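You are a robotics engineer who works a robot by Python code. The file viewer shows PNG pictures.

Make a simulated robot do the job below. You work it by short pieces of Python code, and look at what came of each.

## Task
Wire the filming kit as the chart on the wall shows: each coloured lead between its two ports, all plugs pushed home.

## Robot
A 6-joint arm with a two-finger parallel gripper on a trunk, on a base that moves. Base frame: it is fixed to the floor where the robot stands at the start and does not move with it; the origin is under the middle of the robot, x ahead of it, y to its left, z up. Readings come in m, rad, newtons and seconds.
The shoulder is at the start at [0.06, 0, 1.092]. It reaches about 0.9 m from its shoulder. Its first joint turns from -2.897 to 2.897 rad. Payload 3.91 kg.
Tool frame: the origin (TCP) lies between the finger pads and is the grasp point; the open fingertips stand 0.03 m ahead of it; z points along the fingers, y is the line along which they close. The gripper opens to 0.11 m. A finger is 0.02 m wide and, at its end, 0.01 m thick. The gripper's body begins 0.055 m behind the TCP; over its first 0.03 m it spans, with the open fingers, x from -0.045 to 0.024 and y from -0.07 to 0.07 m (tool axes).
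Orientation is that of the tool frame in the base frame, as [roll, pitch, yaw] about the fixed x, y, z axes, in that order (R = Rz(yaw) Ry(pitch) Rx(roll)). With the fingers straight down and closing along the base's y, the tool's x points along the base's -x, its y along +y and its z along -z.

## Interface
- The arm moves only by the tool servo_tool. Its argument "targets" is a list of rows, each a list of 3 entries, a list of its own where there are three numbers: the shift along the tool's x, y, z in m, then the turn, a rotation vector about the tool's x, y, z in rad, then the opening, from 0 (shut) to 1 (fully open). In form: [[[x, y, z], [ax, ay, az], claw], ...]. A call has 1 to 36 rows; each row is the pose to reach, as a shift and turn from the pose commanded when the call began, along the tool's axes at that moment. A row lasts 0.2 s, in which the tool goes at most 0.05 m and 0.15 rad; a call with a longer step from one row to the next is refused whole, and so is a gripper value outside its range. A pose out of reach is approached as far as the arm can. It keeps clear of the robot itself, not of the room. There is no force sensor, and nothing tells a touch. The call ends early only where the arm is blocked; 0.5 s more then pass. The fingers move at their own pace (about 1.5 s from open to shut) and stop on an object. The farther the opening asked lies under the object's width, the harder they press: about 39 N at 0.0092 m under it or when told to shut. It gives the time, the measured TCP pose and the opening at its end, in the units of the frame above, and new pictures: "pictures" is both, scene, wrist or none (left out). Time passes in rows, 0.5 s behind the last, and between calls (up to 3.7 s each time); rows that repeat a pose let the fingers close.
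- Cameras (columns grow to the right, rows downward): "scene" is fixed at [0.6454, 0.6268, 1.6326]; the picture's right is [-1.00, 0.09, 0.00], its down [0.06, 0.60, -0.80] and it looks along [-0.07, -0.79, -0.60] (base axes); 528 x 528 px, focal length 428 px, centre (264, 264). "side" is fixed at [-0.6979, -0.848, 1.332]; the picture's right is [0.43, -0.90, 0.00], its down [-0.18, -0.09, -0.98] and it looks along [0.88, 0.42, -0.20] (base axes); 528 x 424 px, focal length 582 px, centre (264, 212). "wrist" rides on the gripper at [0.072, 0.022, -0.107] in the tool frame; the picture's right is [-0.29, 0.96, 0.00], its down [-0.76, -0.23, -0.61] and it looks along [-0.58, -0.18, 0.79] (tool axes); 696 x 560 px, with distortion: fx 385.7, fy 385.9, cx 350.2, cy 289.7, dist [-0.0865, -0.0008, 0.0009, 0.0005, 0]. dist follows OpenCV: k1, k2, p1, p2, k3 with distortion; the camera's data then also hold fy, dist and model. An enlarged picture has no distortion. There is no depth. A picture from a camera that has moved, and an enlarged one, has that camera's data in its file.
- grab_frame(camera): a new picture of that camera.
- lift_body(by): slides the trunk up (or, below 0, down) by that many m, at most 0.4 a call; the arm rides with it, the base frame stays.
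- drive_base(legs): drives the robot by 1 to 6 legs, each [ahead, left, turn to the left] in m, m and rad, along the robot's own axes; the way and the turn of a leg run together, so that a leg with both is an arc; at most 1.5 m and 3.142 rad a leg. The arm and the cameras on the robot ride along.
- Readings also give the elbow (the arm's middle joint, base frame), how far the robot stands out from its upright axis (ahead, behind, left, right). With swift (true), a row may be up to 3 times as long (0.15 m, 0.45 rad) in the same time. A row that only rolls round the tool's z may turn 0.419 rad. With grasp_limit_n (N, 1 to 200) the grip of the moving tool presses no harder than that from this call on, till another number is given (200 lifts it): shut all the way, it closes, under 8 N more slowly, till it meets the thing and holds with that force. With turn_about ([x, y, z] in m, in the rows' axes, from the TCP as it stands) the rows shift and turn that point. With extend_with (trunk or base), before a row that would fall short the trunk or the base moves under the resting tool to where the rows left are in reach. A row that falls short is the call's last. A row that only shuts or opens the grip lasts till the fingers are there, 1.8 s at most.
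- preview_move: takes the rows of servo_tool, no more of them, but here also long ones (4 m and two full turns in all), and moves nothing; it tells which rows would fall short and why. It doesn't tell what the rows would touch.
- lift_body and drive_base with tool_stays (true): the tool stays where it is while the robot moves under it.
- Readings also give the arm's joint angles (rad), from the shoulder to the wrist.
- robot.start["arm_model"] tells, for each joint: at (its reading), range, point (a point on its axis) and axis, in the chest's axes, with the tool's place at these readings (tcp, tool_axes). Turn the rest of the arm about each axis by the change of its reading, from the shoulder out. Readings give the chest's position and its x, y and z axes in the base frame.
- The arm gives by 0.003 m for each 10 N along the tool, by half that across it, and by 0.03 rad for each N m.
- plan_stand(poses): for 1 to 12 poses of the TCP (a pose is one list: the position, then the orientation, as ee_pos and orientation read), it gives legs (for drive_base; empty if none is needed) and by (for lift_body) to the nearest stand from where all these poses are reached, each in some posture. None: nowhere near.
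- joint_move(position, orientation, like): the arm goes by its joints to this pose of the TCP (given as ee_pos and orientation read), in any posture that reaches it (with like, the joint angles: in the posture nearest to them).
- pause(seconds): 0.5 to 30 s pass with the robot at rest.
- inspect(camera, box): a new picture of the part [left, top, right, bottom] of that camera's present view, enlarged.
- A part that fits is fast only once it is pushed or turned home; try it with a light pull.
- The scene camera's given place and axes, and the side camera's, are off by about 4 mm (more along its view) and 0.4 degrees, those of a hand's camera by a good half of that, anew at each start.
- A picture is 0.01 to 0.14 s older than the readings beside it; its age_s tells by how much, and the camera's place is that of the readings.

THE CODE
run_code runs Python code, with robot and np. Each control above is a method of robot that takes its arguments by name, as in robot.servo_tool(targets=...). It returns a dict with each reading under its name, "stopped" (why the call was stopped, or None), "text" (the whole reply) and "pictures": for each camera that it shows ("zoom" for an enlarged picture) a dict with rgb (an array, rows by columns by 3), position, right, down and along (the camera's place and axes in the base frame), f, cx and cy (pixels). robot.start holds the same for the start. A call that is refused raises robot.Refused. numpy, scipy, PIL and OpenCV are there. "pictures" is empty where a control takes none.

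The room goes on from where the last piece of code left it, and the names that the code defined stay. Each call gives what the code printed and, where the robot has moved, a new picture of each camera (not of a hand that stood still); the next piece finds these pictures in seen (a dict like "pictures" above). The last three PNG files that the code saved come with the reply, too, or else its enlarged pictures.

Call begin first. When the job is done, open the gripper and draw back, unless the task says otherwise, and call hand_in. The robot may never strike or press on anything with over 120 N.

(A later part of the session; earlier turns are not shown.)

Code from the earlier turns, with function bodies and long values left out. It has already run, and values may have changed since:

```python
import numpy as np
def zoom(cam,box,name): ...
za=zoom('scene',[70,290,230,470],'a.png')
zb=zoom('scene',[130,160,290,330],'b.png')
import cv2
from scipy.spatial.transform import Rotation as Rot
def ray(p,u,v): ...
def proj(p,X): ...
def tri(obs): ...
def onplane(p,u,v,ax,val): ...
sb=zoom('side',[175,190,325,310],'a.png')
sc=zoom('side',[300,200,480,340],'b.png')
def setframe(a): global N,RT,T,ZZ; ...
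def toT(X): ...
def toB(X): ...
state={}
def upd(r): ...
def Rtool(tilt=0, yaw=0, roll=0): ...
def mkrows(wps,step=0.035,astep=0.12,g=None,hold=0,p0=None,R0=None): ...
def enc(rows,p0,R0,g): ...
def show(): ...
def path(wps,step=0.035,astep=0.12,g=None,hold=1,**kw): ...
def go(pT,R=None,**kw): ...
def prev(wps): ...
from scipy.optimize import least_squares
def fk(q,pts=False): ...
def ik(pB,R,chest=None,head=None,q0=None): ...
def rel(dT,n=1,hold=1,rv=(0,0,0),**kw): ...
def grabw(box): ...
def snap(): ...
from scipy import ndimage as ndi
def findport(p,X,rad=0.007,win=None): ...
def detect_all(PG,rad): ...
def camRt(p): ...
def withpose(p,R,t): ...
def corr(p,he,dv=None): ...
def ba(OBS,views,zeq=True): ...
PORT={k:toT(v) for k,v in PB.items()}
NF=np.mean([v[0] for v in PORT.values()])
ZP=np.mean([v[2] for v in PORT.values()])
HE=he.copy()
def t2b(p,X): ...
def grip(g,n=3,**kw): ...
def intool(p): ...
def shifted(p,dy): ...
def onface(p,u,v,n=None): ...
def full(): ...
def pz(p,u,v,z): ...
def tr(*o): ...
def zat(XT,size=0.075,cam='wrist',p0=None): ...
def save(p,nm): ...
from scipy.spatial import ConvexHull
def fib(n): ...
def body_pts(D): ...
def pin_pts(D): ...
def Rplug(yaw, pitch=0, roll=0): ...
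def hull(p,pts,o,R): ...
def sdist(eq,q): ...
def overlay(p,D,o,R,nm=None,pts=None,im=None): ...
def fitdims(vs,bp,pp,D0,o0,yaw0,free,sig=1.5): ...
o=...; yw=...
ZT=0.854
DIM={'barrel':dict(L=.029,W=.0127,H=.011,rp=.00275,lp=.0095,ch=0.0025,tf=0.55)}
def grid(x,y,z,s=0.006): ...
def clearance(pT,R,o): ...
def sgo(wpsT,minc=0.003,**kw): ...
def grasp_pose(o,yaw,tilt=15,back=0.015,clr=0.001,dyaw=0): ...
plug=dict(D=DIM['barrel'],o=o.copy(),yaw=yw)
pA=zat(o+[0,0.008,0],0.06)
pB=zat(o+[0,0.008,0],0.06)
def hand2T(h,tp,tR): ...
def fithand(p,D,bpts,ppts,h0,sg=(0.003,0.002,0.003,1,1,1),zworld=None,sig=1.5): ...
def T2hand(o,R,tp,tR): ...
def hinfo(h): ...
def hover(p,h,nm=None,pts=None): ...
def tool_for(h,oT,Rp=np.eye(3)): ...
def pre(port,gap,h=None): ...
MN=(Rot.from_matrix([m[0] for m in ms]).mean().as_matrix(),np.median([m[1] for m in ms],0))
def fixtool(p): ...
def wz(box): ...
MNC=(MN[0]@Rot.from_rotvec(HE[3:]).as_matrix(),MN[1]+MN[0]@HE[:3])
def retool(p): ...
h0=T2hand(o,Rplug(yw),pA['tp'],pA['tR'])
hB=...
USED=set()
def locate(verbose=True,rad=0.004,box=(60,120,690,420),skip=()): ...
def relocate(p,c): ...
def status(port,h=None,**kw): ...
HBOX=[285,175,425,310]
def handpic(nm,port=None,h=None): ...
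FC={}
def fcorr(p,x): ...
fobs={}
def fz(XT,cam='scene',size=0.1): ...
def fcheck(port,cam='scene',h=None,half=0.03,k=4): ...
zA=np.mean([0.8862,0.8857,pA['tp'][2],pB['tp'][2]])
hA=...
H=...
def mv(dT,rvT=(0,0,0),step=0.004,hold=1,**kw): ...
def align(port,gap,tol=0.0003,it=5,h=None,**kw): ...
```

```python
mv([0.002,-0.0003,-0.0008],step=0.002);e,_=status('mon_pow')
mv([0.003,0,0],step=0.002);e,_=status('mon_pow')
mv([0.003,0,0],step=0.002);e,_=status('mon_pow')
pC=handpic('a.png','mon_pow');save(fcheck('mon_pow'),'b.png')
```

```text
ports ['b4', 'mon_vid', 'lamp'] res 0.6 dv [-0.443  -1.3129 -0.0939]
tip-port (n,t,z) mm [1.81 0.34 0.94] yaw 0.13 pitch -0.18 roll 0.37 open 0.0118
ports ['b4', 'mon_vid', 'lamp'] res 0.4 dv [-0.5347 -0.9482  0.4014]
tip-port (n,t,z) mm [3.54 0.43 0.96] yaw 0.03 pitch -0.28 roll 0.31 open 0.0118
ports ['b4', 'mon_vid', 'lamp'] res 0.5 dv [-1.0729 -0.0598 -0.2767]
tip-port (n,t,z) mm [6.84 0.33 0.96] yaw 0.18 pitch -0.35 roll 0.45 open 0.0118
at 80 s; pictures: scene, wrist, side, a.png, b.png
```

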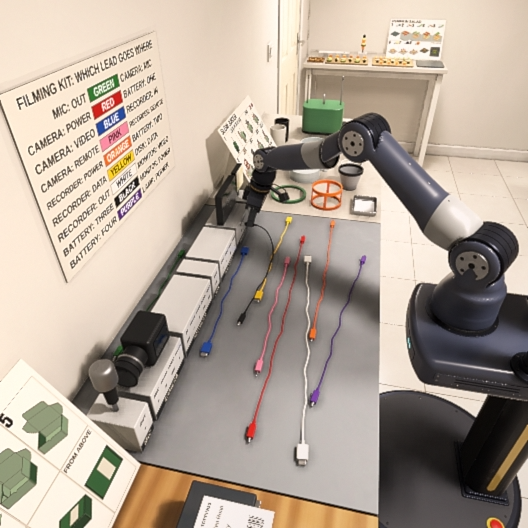

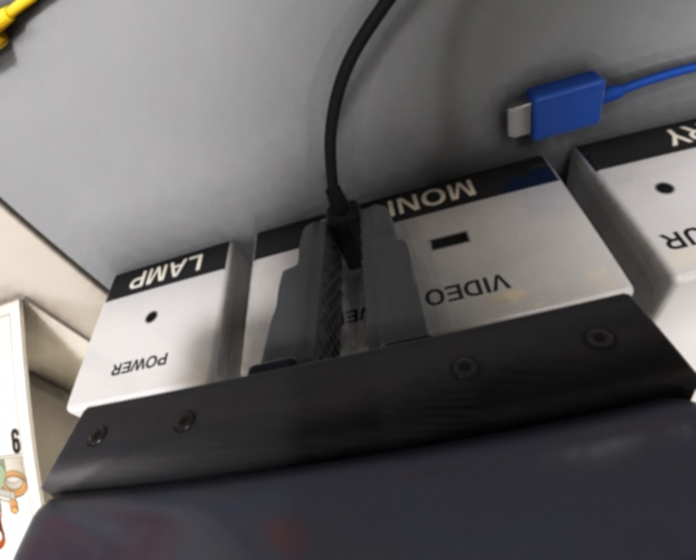

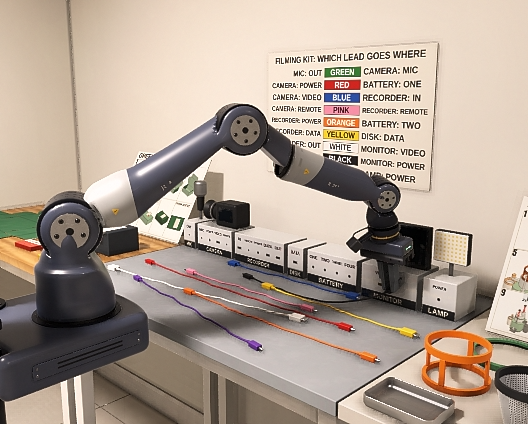

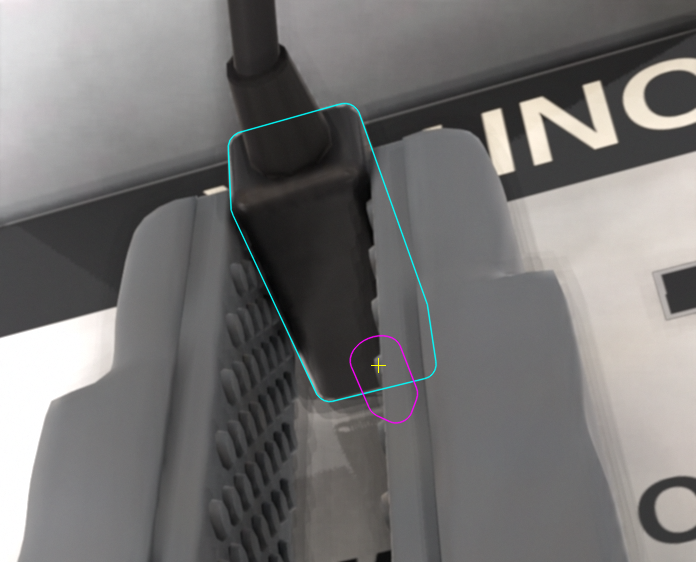

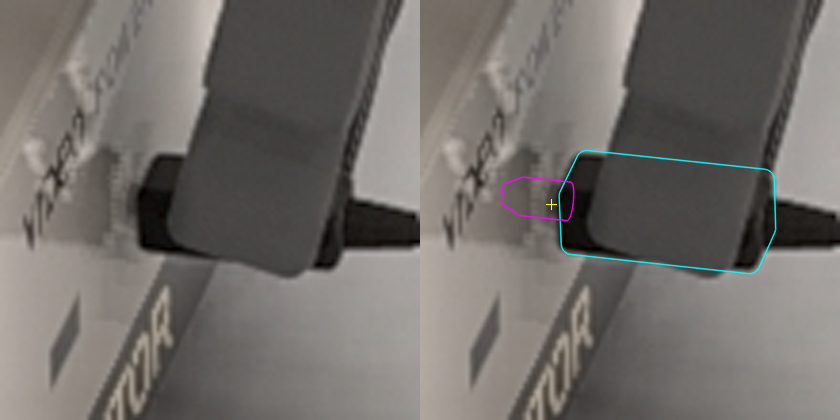

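```python
for i in range(3):
    mv([0.0017,0,0],step=0.002);e,_=status('mon_pow',verbose=False)
pC=handpic('a.png','mon_pow');save(fcheck('mon_pow'),'b.png')
```

```text
tip-port (n,t,z) mm [8.5  0.41 0.95] yaw 0.04 pitch -0.39 roll 0.46 open 0.0118
tip-port (n,t,z) mm [8.52 0.41 0.94] yaw 0.04 pitch -0.44 roll 0.48 open 0.0118
tip-port (n,t,z) mm [8.57 0.35 0.9 ] yaw 0.05 pitch -0.64 roll 0.55 open 0.0118
at 81 s; pictures: scene, wrist, side, a.png, b.png
```

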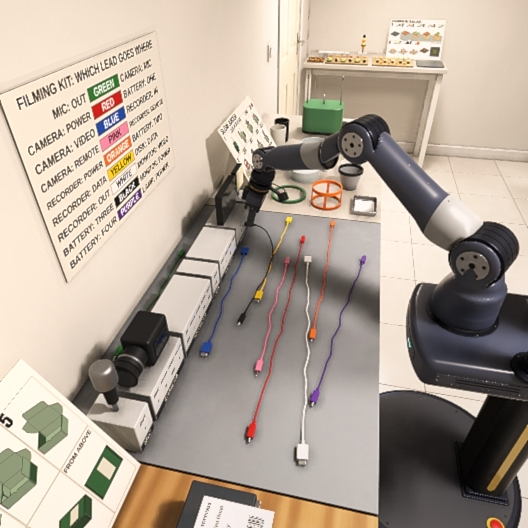

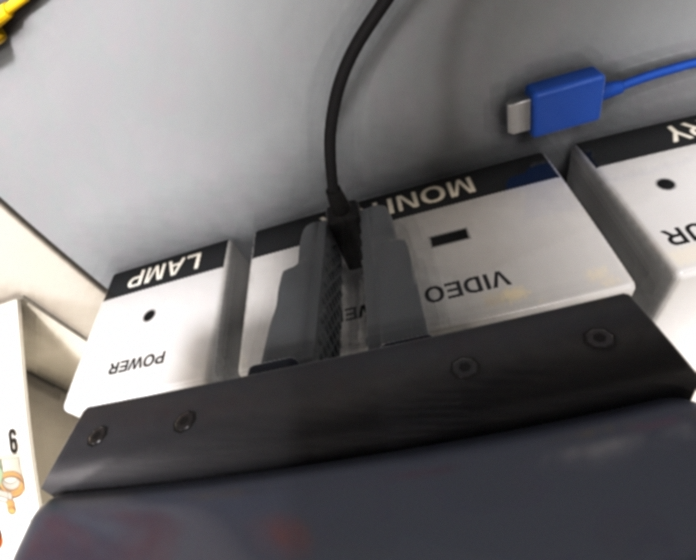

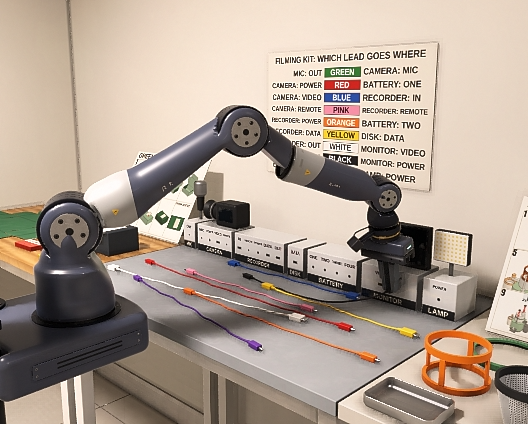

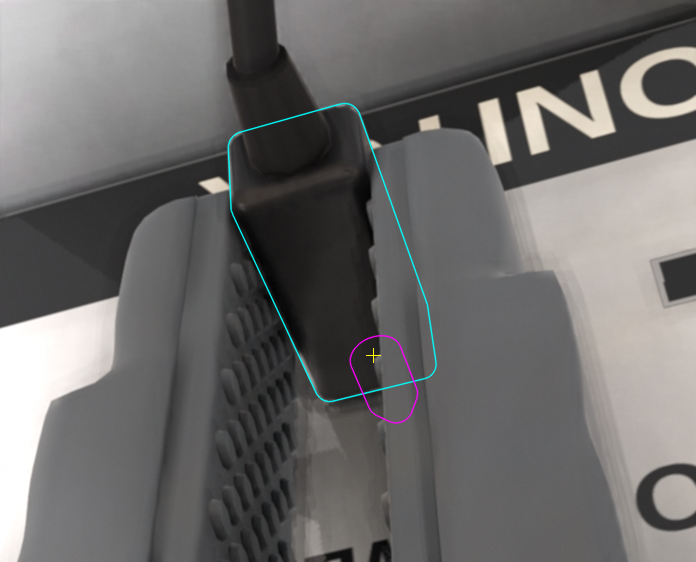

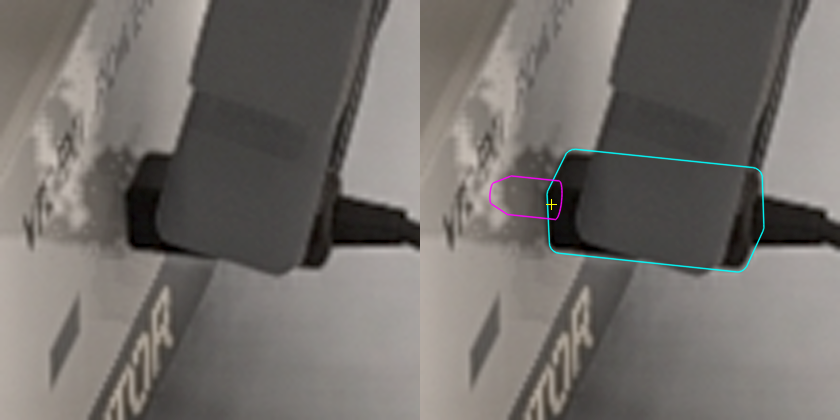

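```python
mv([-0.004,0,0],step=0.002);e,_=status('mon_pow',verbose=False)
grip(0.024/0.11,3)
mv([-0.004,0,0.035],step=0.01)
USED.add('mon_pow')
c=locate()
def seatpic(port,D,nm=None,size=0.06):
    c=state['loc'];p=relocate(zat(PORT[port]+[-.012,0,0],size),c);return overlay(p,D,PORT[port],np.eye(3),nm)
seatpic('mon_pow',DIM['barrel'],'a.png');
```

```text
tip-port (n,t,z) mm [8.52 0.33 0.97] yaw 0.04 pitch -0.31 roll 0.39 open 0.0118
ports ['b4', 'mon_vid', 'lamp'] res 0.2 dv [0.0487 0.287  0.503 ]
at 84 s; pictures: scene, wrist, side, a.png
```

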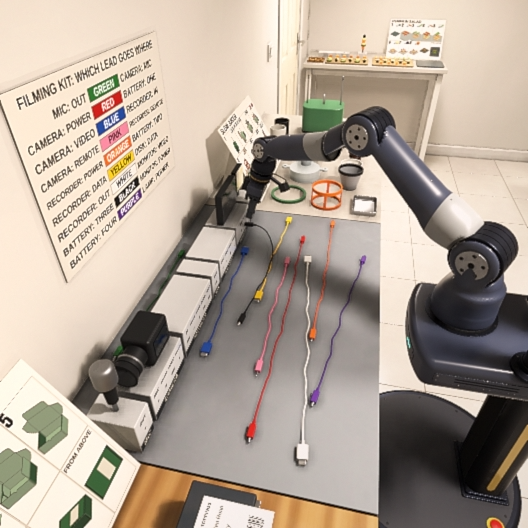

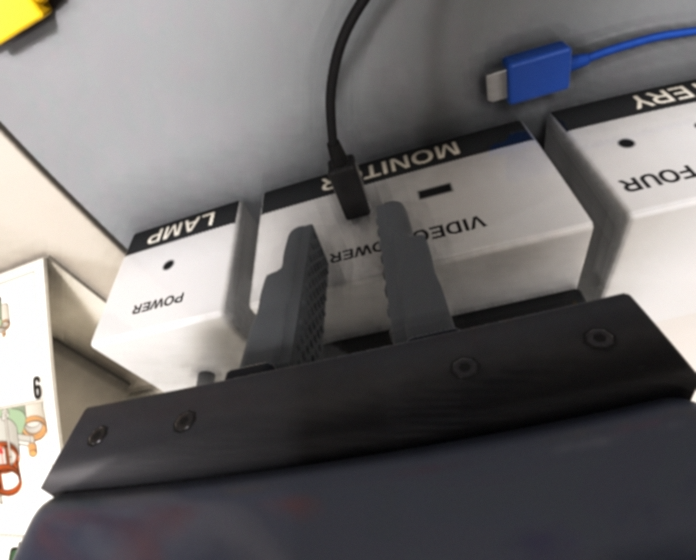

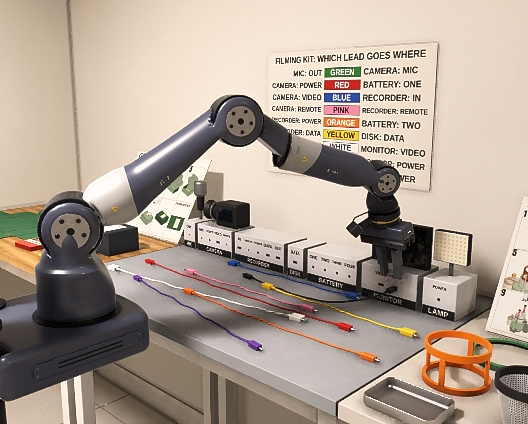

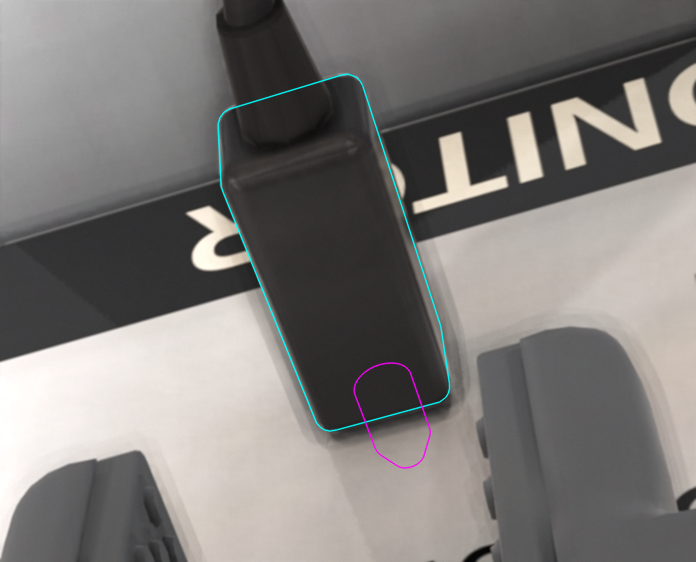

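```python
def ortho(p,n0=0.30,n1=0.76,t0=-0.54,t1=0.45,res=0.001,z=None):
    z=ZT+0.005 if z is None else z
    ts=np.arange(t1,t0,-res);ns=np.arange(n1,n0,-res);TT,NN=np.meshgrid(ts,ns)
    X=np.stack([NN,TT,np.full_like(NN,z)],-1).reshape(-1,3)@RT.T
    uv=proj(p,X).reshape(NN.shape+(2,)).astype(np.float32)
    ok=(((X-p['position'])@p['along']).reshape(NN.shape)>0.02)&(uv[...,0]>=0)&(uv[...,1]>=0)&(uv[...,0]<p['rgb'].shape[1]-1)&(uv[...,1]<p['rgb'].shape[0]-1)
    return cv2.remap(p['rgb'],uv[...,0],uv[...,1],cv2.INTER_LINEAR),ok
def gridlines(im,n1,t1,res,st=0.1):
    im=im.copy();Hh,Ww=im.shape[:2]
    for t_ in np.arange(-0.6,0.6,st):
        x=int(round((t1-t_)/res))
        if 0<=x<Ww:
            cv2.putText(im,'%.2f'%t_,(x-15,Hh-4),0,0.4,(0,255,255),1)
            for n_ in np.arange(0.3,1.0,st): cv2.drawMarker(im,(x,int(round((n1-n_)/res))),(0,255,255),cv2.MARKER_CROSS,5,1)
    for n_ in np.arange(0.3,1.0,st): cv2.putText(im,'%.2f'%n_,(1,int((n1-n_)/res)+4),0,0.4,(0,255,255),1)
    return im
def tmap(nm='m.png'):
    out=None
    for box in [[150,200,390,440],[130,330,330,528],[250,330,400,520],[170,290,290,410],[260,250,390,380],[200,205,300,305],[280,205,385,310]]:
        p=fcorr(robot.inspect(camera='scene',box=box)['pictures']['zoom'],FC['scene']);im,ok=ortho(p)
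        if out is None: out=im
        else: out[ok]=im[ok]
    save(gridlines(out,0.76,0.45,0.001),nm)
c=toT(state['p'])
sgo([([0.68,-0.35,1.0],Rtool(15)),([0.60,-0.45,1.12],Rtool(5))]);tmap()
```

```text
at 86 s; pictures: scene, wrist, side, m.png
```

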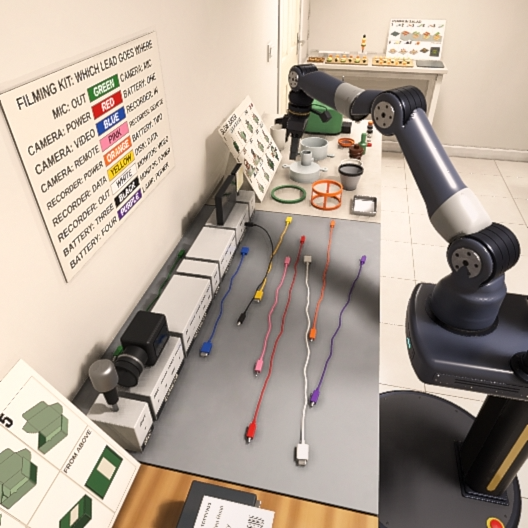

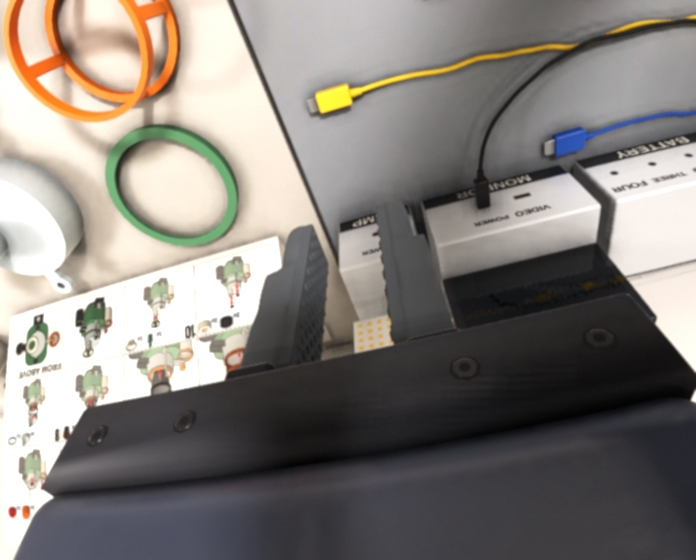

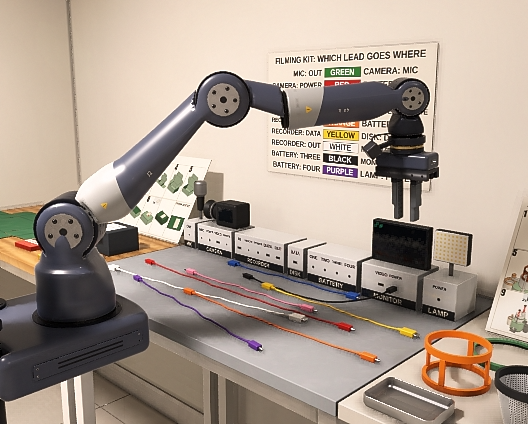

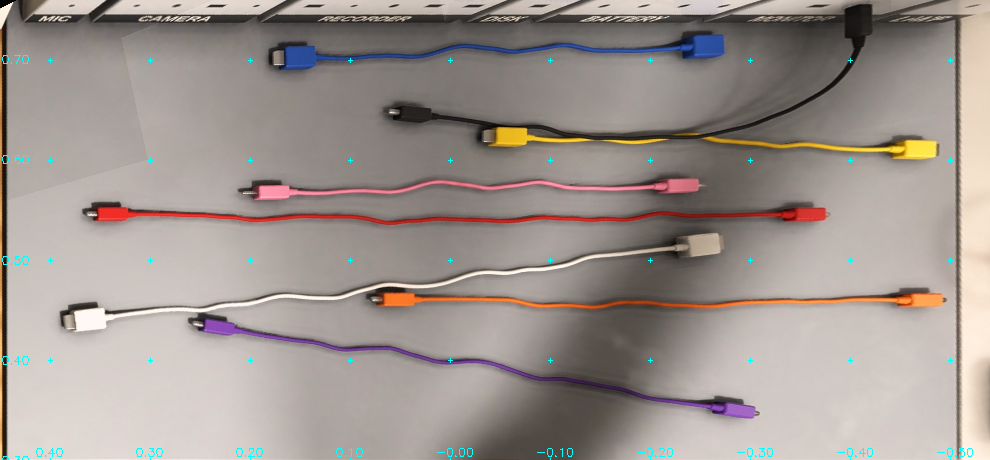

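```python
def inside(rgb,col):
    a=cv2.GaussianBlur(rgb.astype(np.float32),(0,0),1.0);R,G,B=a[...,0],a[...,1],a[...,2];s=R+G+B+60
    if col=='black': return np.clip((100-s/3+20)/50,0,1)
    if col=='white': return np.clip((s/3-20-110)/90,0,1.5)
    f={'blue':(B-R)/s/0.35,'yellow':((R+G)/2-B-8)/s/0.33,'pink':(R-G-5)/s/0.13,'red':(R-G-5)/s/0.45,'orange':(R-B-8)/s/0.45,'purple':(B-G+3)/s/0.25,'green':(G-R+4)/s/0.2}[col]
    return np.clip(f,0,1)
def relief_pts(D):
    a=np.linspace(0,2*np.pi,16,endpoint=False)
    return np.vstack([np.stack([np.full(16,x),r*np.cos(a),r*np.sin(a)],1) for x,r in [(-D['L']+.001,.0045),(-D['L']-.02,.004)]])
def edges(p,D,o,R,col,rng,I=None,mask=None,thr=0.04):
    I=inside(p['rgb'],col) if I is None else I
    v,eq=hull(p,body_pts(D),o,R);eqr=hull(p,relief_pts(D),o,R)[1]
    vv=np.vstack([v,v[:1]]);d=np.r_[0,np.cumsum(np.linalg.norm(np.diff(vv,axis=0),axis=1))];ss=np.arange(0,d[-1],9)
    P_=np.stack([np.interp(ss,d,vv[:,0]),np.interp(ss,d,vv[:,1])],1);nr=eq[(P_@eq[:,:2].T+eq[:,2]).argmax(1),:2]
    keep=sdist(eqr,P_)>0
    if mask is not None: keep&=mask(P_)
    out=[];k=np.arange(-rng-2,rng+2.01,0.5)
    for q,n_ in zip(P_[keep],nr[keep]):
        xy=q+k[:,None]*n_
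        if xy.min()<1 or xy[:,0].max()>I.shape[1]-2 or xy[:,1].max()>I.shape[0]-2: continue
        pr=ndi.map_coordinates(I,[xy[:,1],xy[:,0]],order=1);g=-(pr[4:]-pr[:-4])/2;i=(g*np.exp(-0.5*(k[2:-2]/(1.2*rng))**2)).argmax()
        if g[i]<thr or i==0 or i==len(g)-1: continue
        lo,hi=max(0,i-4),min(len(g),i+5);w=np.clip(g[lo:hi]-0.5*g[i],0,None);out.append(q+n_*(k[2:-2][lo:hi]@w/w.sum()))
    return np.array(out).reshape(-1,2)
def rob(r): return np.sign(r)*np.sqrt(np.log1p(r*r))
def fittable(p,D,o,yaw,col,coarse=0.008,nm=None,free=False,roll=0):
    I=inside(p['rgb'],col);o=np.array([o[0],o[1],ZT+(D['H'] if roll==0 else D['W'])/2]);bp=body_pts(D)[::7]
    if coarse:
        Is=cv2.resize(np.clip(I,0,1),None,fx=.25,fy=.25,interpolation=cv2.INTER_AREA)-0.5;best=None
        for dy in np.arange(-12,13,3):
            R=Rplug(yaw+dy,0,roll);v,_=hull(p,bp,o,R);lo=np.floor(v.min(0)/4).astype(int)-3;m=np.zeros((np.ceil(v.max(0)/4).astype(int)-lo+4)[::-1],np.float32)
            cv2.fillConvexPoly(m,np.round(v/4-lo).astype(np.int32),1);ring=cv2.dilate(m,np.ones((5,5)))-m;m=m-ring
            w=int(coarse*p['f']/((toB(o)-p['position'])@p['along'])/4)+1;pad=200;Ip=np.pad(Is,pad,constant_values=-.1)
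            sub=Ip[lo[1]+pad-w:lo[1]+pad+m.shape[0]+w,lo[0]+pad-w:lo[0]+pad+m.shape[1]+w];sc_=cv2.matchTemplate(sub,m,cv2.TM_CCORR);j,i=np.unravel_index(sc_.argmax(),sc_.shape)
            if best is None or sc_.max()>best[0]: best=(sc_.max(),dy,4*np.array([i-w,j-w]))
        yaw+=best[1];c=o+Rplug(yaw)[:,0]*(-D['L']/2);c2=toT(onplane(p,*(proj(p,toB(c))+best[2]),2,o[2]));o=o+c2-c
    x=np.r_[o[:2],np.radians(yaw),0,0,0];BP=body_pts(D)
    un=lambda x:(np.array([x[0],x[1],o[2]+x[3]]),Rplug(np.degrees(x[2]),np.degrees(x[4]),roll+np.degrees(x[5])))
    sg=np.array([0.004,0.2,0.3]) if free else np.array([1e-5,1e-4,1e-4])
    for rng in (14,8,4):
        E=edges(p,D,*un(x),col,rng,I)
        s=least_squares(lambda x:np.r_[rob(sdist(hull(p,BP,*un(x))[1],E)/(rng/4)),x[3:]/sg],x,x_scale=[1e-3,1e-3,.02,1e-3,.02,.02]);x=s.x
    o,R=un(x);res=sdist(hull(p,BP,o,R)[1],E)
    print(col,'o',o,'yaw %.1f'%np.degrees(x[2]),('pitch %.1f roll %.1f'%tuple(np.degrees(x[4:])) if free else ''),'n',len(E),'med res %.2f'%np.median(np.abs(res)),'mean %.2f'%np.median(res))
    im=overlay(p,D,o,R,nm,E)
    return dict(D=D,o=o,yaw=float(np.degrees(x[2])),R=R,E=E,col=col,im=im)
def travel(pT,R,z=1.0,**kw):
    c=toT(state['p']);pT=np.asarray(pT,float);z=max(z,pT[2])
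    wps=[]
    if c[2]<z-0.005: wps.append(([min(c[0],0.70),c[1],z],state['R']))
    wps+=[([pT[0],pT[1],z],R),(pT,R)]
    return sgo(wps,hold=2,**kw)
def look(o,yaw,D,col,hgt=0.035,tilt=15,nm='a.png',g=None,dn=0,z=1.0,**kw):
    gp,gR=grasp_pose([o[0],o[1],0],yaw,tilt)
    travel(gp+[dn,0,hgt],gR,z=z,g=(D['W']+0.018)/0.11 if g is None else g)
    c=np.array([o[0],o[1],ZT+.005])-Rplug(yaw)[:,0]*0.012
    p=zat(c,0.085);state['pic']=p
    return fittable(p,D,o,yaw,col,nm=nm,**kw)
plug=look([0.648,0.053],84,DIM['barrel'],'black');show()
```

```text
black o [0.6495 0.0508 0.8595] yaw 83.8  n 60 med res 0.32 mean 0.24
t=90.3 T [0.6484 0.0324 0.9201] zax [ 0.0293  0.2604 -0.9651] xax [-0.0997 -0.9599 -0.262 ] open 0.0308 q [-0.01, 0.899, 0.0, 1.306, 0.332, 0.93, -1.651]
at 90 s; pictures: scene, wrist, side, a.png
```

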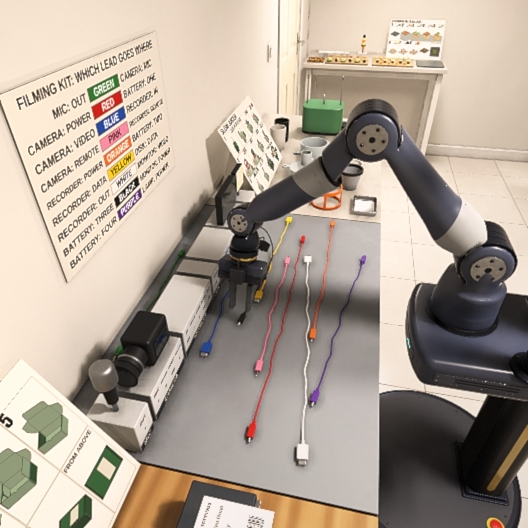

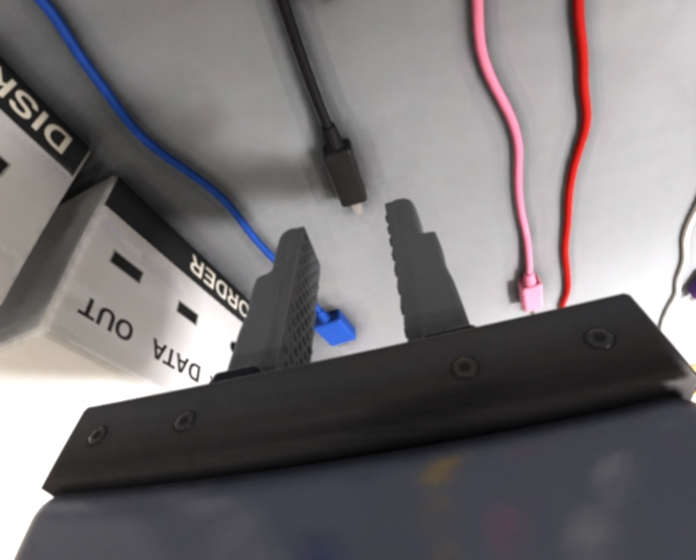

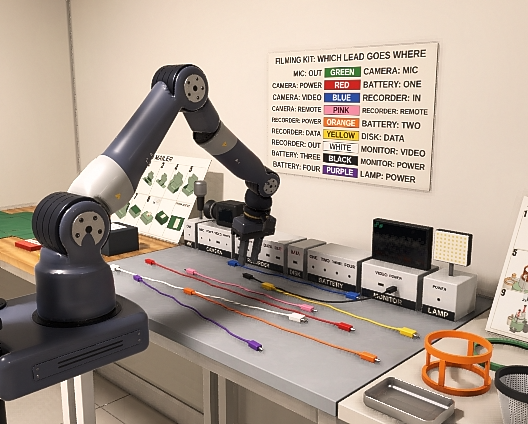

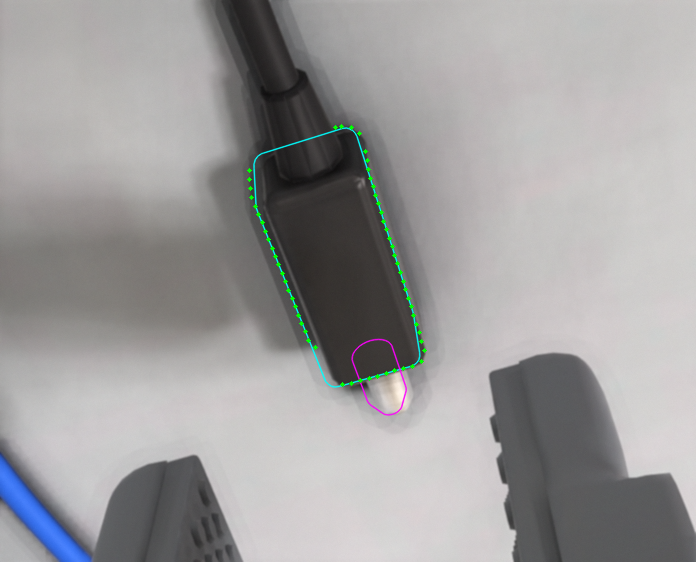

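```python
def ee(): 
    r=state['r'];return np.array(r['ee_pos'],float)
def fuse(p,c=None):
    """picture with its pose refined by ports (if any are seen) and by the mean of both pose readings"""
    return relocate(p,c if c is not None else locate(verbose=False))
def locate(verbose=True,rad=0.004,box=(40,30,690,420),skip=()):
    p=wz(box);obs=[];m=(ee()-p['tp'])/2
    for k,X in PORT.items():
        if k in USED or k in skip or np.linalg.norm(toB(X)-p['tp'])>0.2: continue
        _,d=ray(p,*proj(p,toB(X)))
        if d@N<0.3: continue
        b=findport(p,X,rad)
        if b: obs.append((k,b[0],b[1]))
    def f(x):
        c=corr(p,np.zeros(6),x)
        r=np.ravel([(proj(c,toB(PORT[k]))-[u,v])/0.25 for k,u,v in obs])
        return np.r_[r,(x[:3]-m)/0.00045,x[3:]/0.001]
    s=least_squares(f,np.zeros(6),x_scale=1e-3,loss='soft_l1',f_scale=2)
    c=retool(corr(p,np.zeros(6),s.x));c['dv']=s.x;c['obs']=obs
    if verbose: print('ports',[k for k,_,_ in obs],'res',np.abs(s.fun[:-6]).max().round(1) if obs else None,'dv',toT(s.x[:3])*1e3,'ee',toT(2*m)*1e3)
    state['p']=c['tp'].copy();state['R']=c['tR'].copy();state['loc']=c
    return c
def hpic(verbose=False):
    p=wz(HBOX);return relocate(p,locate(verbose))
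def refit(p,h,col,sg=(.001,.002,.0004,1,.7,.5),rngs=(14,7,4),all_=False):
    D=h['D'];I=inside(p['rgb'],col);hh=h
    for rng in rngs:
        o_,R_=hand2T(hh,p['tp'],p['tR'])
        def mask(P_):
            if all_: return np.ones(len(P_),bool)
            # leave out what the fingers hide or touch
            f=grid((-.0115,.0115),(D['W']/2-.0012,D['W']/2+.01),(-.03,.031),0.02);k=np.ones(len(P_),bool)
            k&=sdist(ConvexHull(proj(p,t2b(p,f))).equations,P_)>4
            a=proj(p,toB(o_+R_@[-.003,-D['W']/2,D['H']/2]));b=proj(p,toB(o_+R_@[-D['L']+.001,-D['W']/2,D['H']/2]))
            u=np.clip((P_-a)@(b-a)/((b-a)@(b-a)),0,1);k&=np.linalg.norm(P_-a-u[:,None]*(b-a),axis=1)>16
            return k
        E=edges(p,D,o_,R_,col,rng,I,mask);hh=fithand(p,D,E,[],h,sg,sig=max(1.5,rng/3))
    hh['E']=E;hh['col']=col;return hh
def pick(plug,tilt=15,back=0.015,clr=0.001,dyaw=0,ds=0,close=True):
    global H,pA,pB
    D,col=plug['D'],plug['col'];gp,gR=grasp_pose(plug['o'],plug['yaw'],tilt,back,clr,dyaw);gp=gp+Rplug(plug['yaw'])[:,1]*ds
    locate(False);sgo([(gp+[0,0,0.016],gR)],step=0.012,hold=1);locate(False);sgo([(gp,gR)],step=0.008,hold=2)
    pA=hpic(True);pl=fittable(pA,D,plug['o'],plug['yaw'],col,coarse=0.003);print('tool-gp',(toT(pA['tp'])-gp)*1e3)
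    hA=T2hand(pl['o'],pl['R'],pA['tp'],pA['tR']);hA['D']=D;hinfo(hA);state['hA']=hA
    if not close: save(pl['im'],'a.png');return
    grip(0.0,4);print('opening',state['open']);pB=hpic(True)
    # the jaws centre and square the plug
    c=hA['o']-hA['R'][:,0]*back;c[1]=0;a=hA['R'][:,0].copy();a[1]=0;a/=np.linalg.norm(a);s_=np.array([0,1.,0])
    h=dict(o=c+a*back,R=np.stack([a,s_,np.cross(a,s_)],1),D=D);dz=pB['tp'][2]-pA['tp'][2];h['o']=h['o']-pB['tR'].T@ZZ*dz/2
    hinfo(h);state['h0']=h;H=refit(pB,h,col);hinfo(H)
    save(np.hstack([pl['im'][:,120:560],hover(pB,H,pts=H['E'])[:,120:560]]),'a.png')
pick(plug)
```

```text
ports ['rec_out'] res 0.2 dv [-0.6792  0.5031  0.3088] ee [-1.0524  1.1618  1.3005]
black o [0.6485 0.0513 0.8595] yaw 84.4  n 63 med res 1.22 mean -0.03
tool-gp [0.3117 0.2535 0.1082]
hand o [-15.2649   1.3624  31.049 ] tilt 14.56 yaw 0.73 roll 0.22
opening 0.0118
ports ['rec_out'] res 0.2 dv [-0.6068  0.3241  0.246 ] ee [-1.0281  1.0744  1.2757]
hand o [-15.2332  -0.0006  31.1761] tilt 14.56 yaw 0.00 roll 0.00
hand o [-14.6846   0.6285  30.8844] tilt 14.29 yaw 0.01 roll 0.04
at 94 s; pictures: scene, wrist, side, a.png
```

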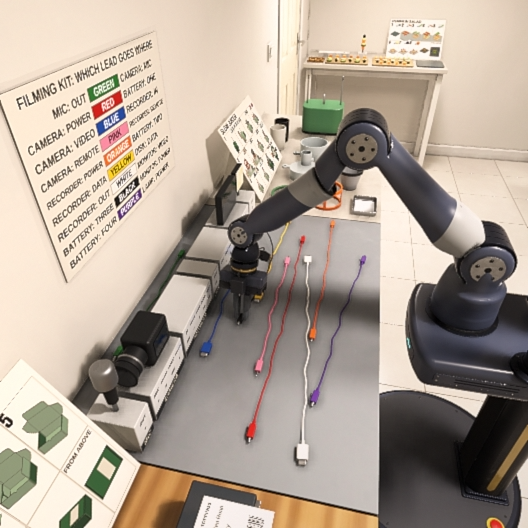

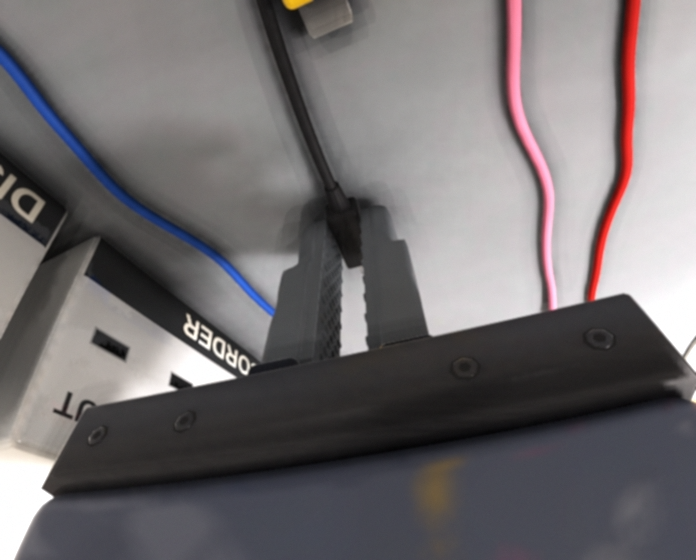

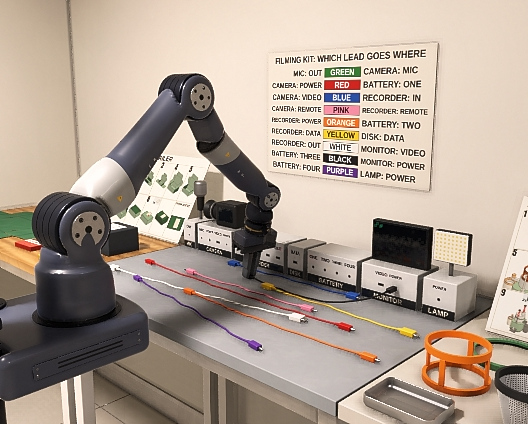

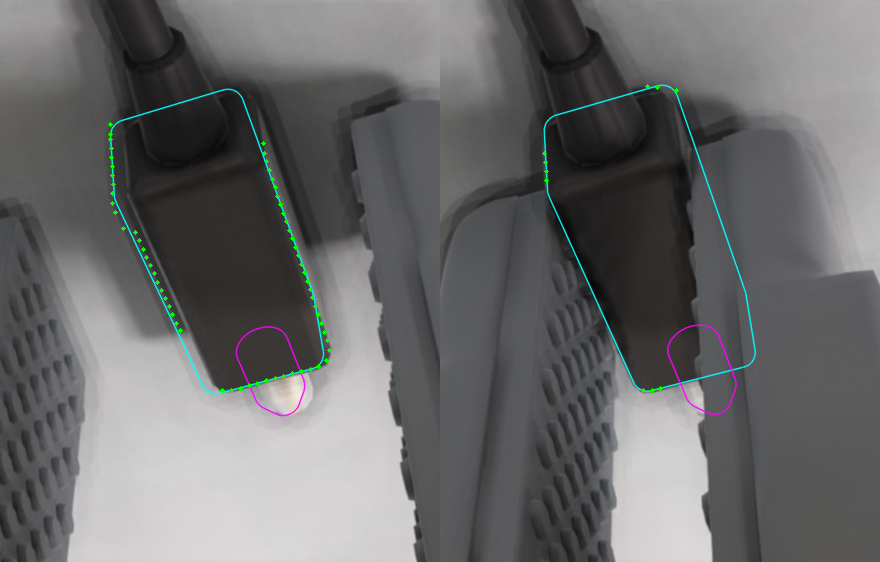

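```python
H=dict(state['h0']);H['col']='black'
pp_,pR=pre('b3',0.010);c=toT(state['p'])
sgo([(c+[0,-0.005,0.05],state['R']),([0.65,-0.03,0.95],Rtool(15,45)),([0.66,-0.11,0.95],Rtool(15,15)),(pp_+[-0.015,0,0.01],pR),(pp_,pR)],step=0.02,astep=0.1,hold=2)
e,_=status('b3');pC=handpic('a.png','b3');save(fcheck('b3'),'b.png')
```

```text
ports ['disk', 'b1', 'b2', 'mon_vid'] res 0.4 dv [ 0.1803 -0.7486  0.3067] ee [1.1509 0.0454 1.1256]
tip-port (n,t,z) mm [-11.89  -1.27  -0.59] yaw -0.07 pitch 0.21 roll 0.19 open 0.0118
at 98 s; pictures: scene, wrist, side, a.png, b.png
```

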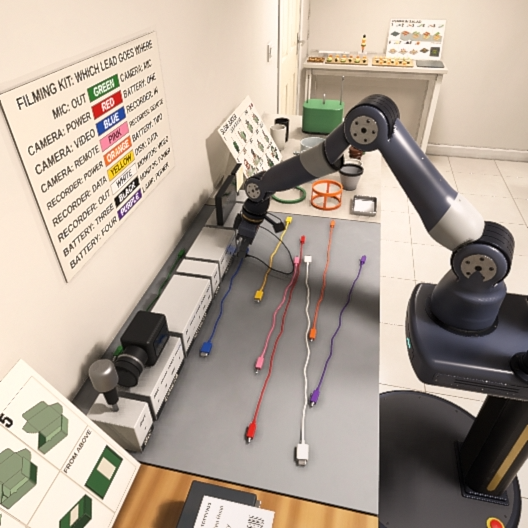

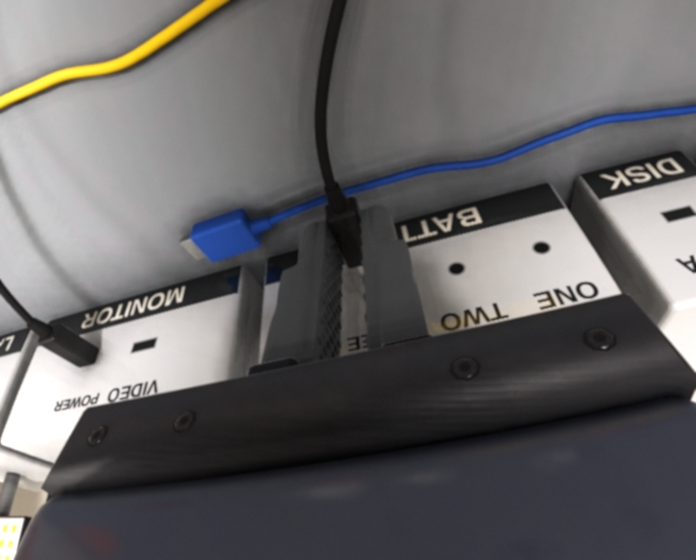

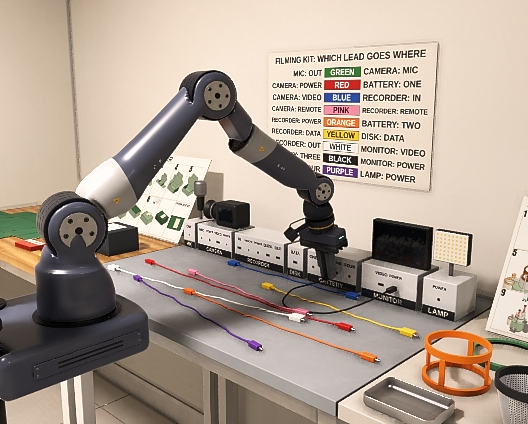

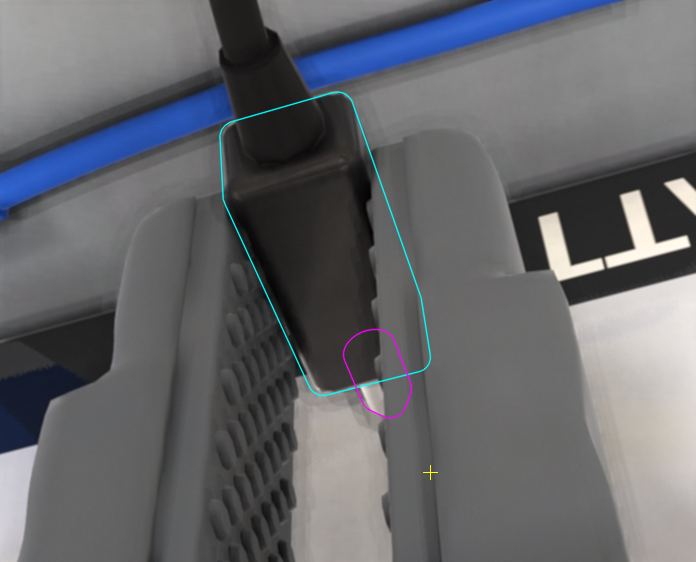

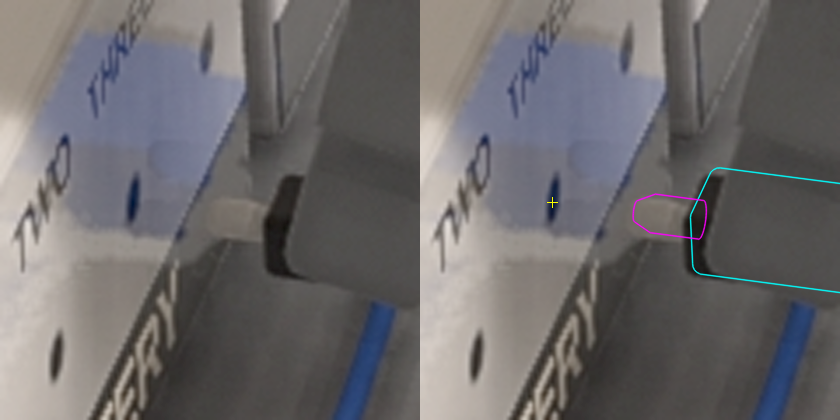

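```python
ZT=0.8531
def deepen(h,dz):
    d=h['o']-MNC[1];dT=toT(state['R']@d);h=dict(h);y=h['o'][1];h['o']=h['o']+d*(dz/-dT[2]);h['o'][1]=y;return h
H=deepen(H,0.0009);hinfo(H)
def insert(port,h=None,over=0.0052,**kw):
    h=h or H;lp=h['D']['lp']
    e=align(port,0.0025,it=4,**kw);cmd=e[0];hist=[]
    d=0.0045
    for i in range(12):
        lat=-e[1:]*(0.7 if e[0]<0.0008 else 0.0)
        mv([d,*lat],step=0.002);cmd+=d;e0=e;e,_=status(port,h,verbose=False,**kw);lag=cmd-e[0]
        if e[0]>lp-0.0012 and e[0]-e0[0]<0.0004 and lag>0.003: print('HOME, lag %.1f'%(lag*1e3));break
        if lag>over: print('STALLED, lag %.1f'%(lag*1e3));break
        d=float(np.clip(lp-e[0],0.0015,0.003))
    state['lag']=lag
    return e[0]>lp-0.0012
def release(port,h=None,extra=0.010,up=0.035):
    h=h or H
    mv([-max(0,state['lag']-0.001),0,0],step=0.002);state['lag']=0;e,_=status(port,h,verbose=False)
    grip((state['open']+extra)/0.11,3)
    mv([-0.004,0,up],step=0.01);USED.add(port);locate()
    return seatpic(port,h['D'],'s.png')
ok=insert('b3');pC=handpic('a.png','b3')
if ok: release('b3')
```

```text
hand o [-15.929   -0.0006  32.2898] tilt 14.56 yaw 0.00 roll 0.00
ports ['disk', 'b1', 'b2', 'mon_vid'] res 0.4 dv [ 0.1797 -0.7472  0.3055] ee [1.1509 0.0454 1.1256]
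tip-port (n,t,z) mm [-10.93  -1.26  -1.5 ] yaw -0.07 pitch 0.21 roll 0.19 open 0.0118
tip-port (n,t,z) mm [-1.66  0.4  -1.46] yaw -0.12 pitch 0.24 roll 0.17 open 0.0118
tip-port (n,t,z) mm [-2.46  0.07  0.82] yaw -0.08 pitch 0.28 roll 0.17 open 0.0118
tip-port (n,t,z) mm [-2.4  -0.16 -0.16] yaw -0.06 pitch 0.20 roll 0.18 open 0.0118
tip-port (n,t,z) mm [0.98 0.05 0.61] yaw -0.16 pitch 0.12 roll 0.11 open 0.0118
tip-port (n,t,z) mm [ 2.41 -0.01  0.61] yaw -0.03 pitch -0.19 roll 0.22 open 0.0118
tip-port (n,t,z) mm [ 3.88 -0.01  0.59] yaw -0.03 pitch -0.40 roll 0.24 open 0.0118
tip-port (n,t,z) mm [6.85 0.07 0.58] yaw -0.12 pitch -0.27 roll 0.17 open 0.0118
tip-port (n,t,z) mm [9.03 0.02 0.56] yaw -0.07 pitch -0.30 roll 0.23 open 0.0118
tip-port (n,t,z) mm [9.04 0.02 0.54] yaw -0.10 pitch -0.42 roll 0.26 open 0.0118
HOME, lag 6.2
tip-port (n,t,z) mm [9.02 0.05 0.6 ] yaw -0.13 pitch 0.00 roll 0.16 open 0.0118
ports ['disk', 'b1', 'b2', 'mon_vid'] res 0.5 dv [ 0.1735 -0.5808 -0.0556] ee [-0.5057 -0.1517 -0.5347]
at 108 s; pictures: scene, wrist, side, a.png, s.png
```

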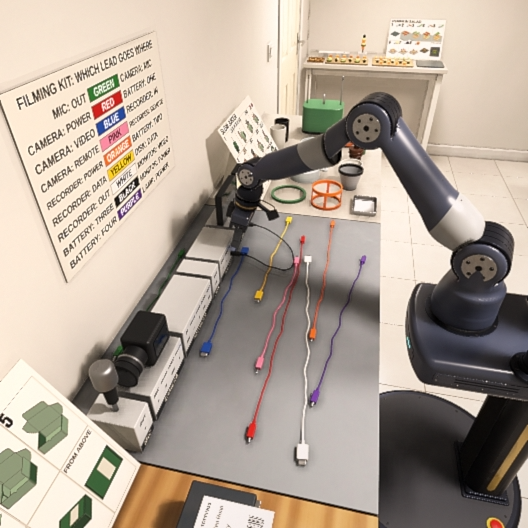

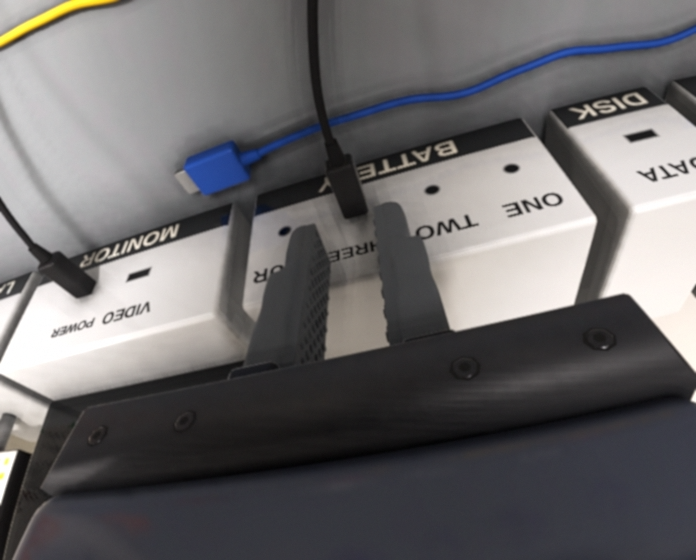

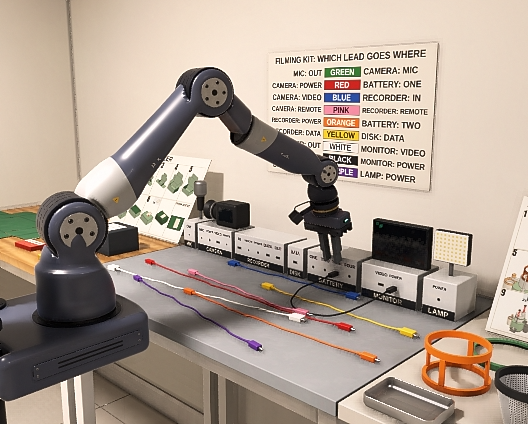

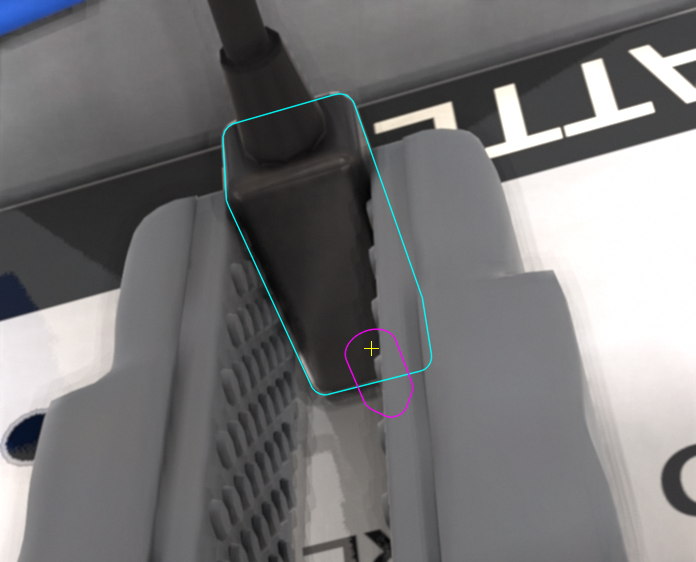

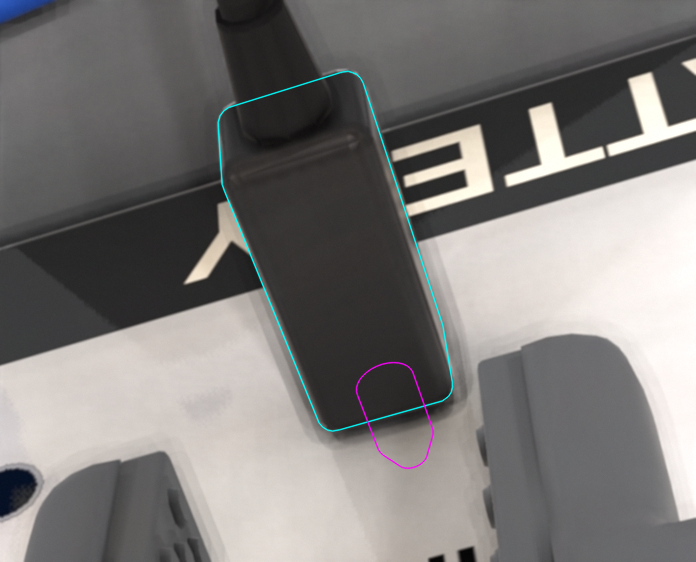

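```python
ZT=0.8527
grip(0.6)
pv=[];X0=np.array([0.703,0.152,ZT+0.006])
first=True
for pT,R in [([0.68,0.15,0.95],Rtool(10,0)),([0.665,0.12,0.95],Rtool(15,55)),([0.67,0.19,0.96],Rtool(15,-35))]:
    travel(pT,R,z=1.0 if first else 0.95);first=False;p=zat(X0,0.075);pv.append(relocate(p,locate()))
D0=dict(L=.030,W=.021,H=.011,pw=.014,ph=.0045,lp=.009,ch=.002,cw=.001)
pl=fittable(pv[0],D0,[0.703,0.167],90,'blue')
def autodims(vs,D,o,yaw,col,pp,free):
    cs=vs
    for rng in (12,6,3):
        bp=[edges(c,D,o,Rplug(yaw),col,rng) for c in cs]
        D,o,yaw,cs=fitdims(vs,bp,pp,D,o,yaw,free,sig=max(1.0,rng/4))
    save(np.hstack([overlay(c,D,o,Rplug(yaw),pts=b)[40:520,110:590] for c,b in zip(cs,bp)]),'a.png')
    return D,o,yaw,cs,bp
D0['r']=0.0015
D,o,yw,cs,bp=autodims(pv,D0,pl['o'],pl['yaw'],'blue',[[],[],[]],['L','W','H','r'])
```

```text
ports ['cam_pow', 'cam_vid', 'rec_in', 'rec_rem', 'rec_out'] res 0.7 dv [-0.2674 -0.9939  0.1192] ee [ 0.7115 -2.0717  0.4048]
ports ['rec_in', 'rec_pow', 'rec_dat', 'rec_out'] res 1.6 dv [-0.3823  0.0619  0.3002] ee [-0.9707  1.0771  0.7364]
ports ['cam_pow', 'cam_vid', 'cam_rem', 'rec_in', 'rec_rem', 'rec_pow'] res 3.5 dv [0.3912 0.0567 0.0021] ee [-0.168   0.3041  0.7425]
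blue o [0.7029 0.1679 0.8582] yaw 91.6  n 94 med res 1.13 mean -0.76
o [0.7025 0.168  0.8583] yaw 91.70287336234034 {'L': (np.float64(29.67), np.float64(0.19)), 'W': (np.float64(20.88), np.float64(0.2)), 'H': (np.float64(10.89), np.float64(0.26)), 'r': (np.float64(1.88), np.float64(0.26))} rms 0.2112007241370689
o [0.7025 0.1679 0.8583] yaw 91.69391697800441 {'L': (np.float64(29.64), np.float64(0.13)), 'W': (np.float64(20.82), np.float64(0.13)), 'H': (np.float64(10.92), np.float64(0.14)), 'r': (np.float64(1.88), np.float64(0.15))} rms 0.3784027508324693
o [0.7025 0.1679 0.8583] yaw 91.6919237683684 {'L': (np.float64(29.65), np.float64(0.12)), 'W': (np.float64(20.82), np.float64(0.1)), 'H': (np.float64(10.94), np.float64(0.1)), 'r': (np.float64(1.9), np.float64(0.1))} rms 0.457636888138484
at 119 s; pictures: scene, wrist, side, a.png
```

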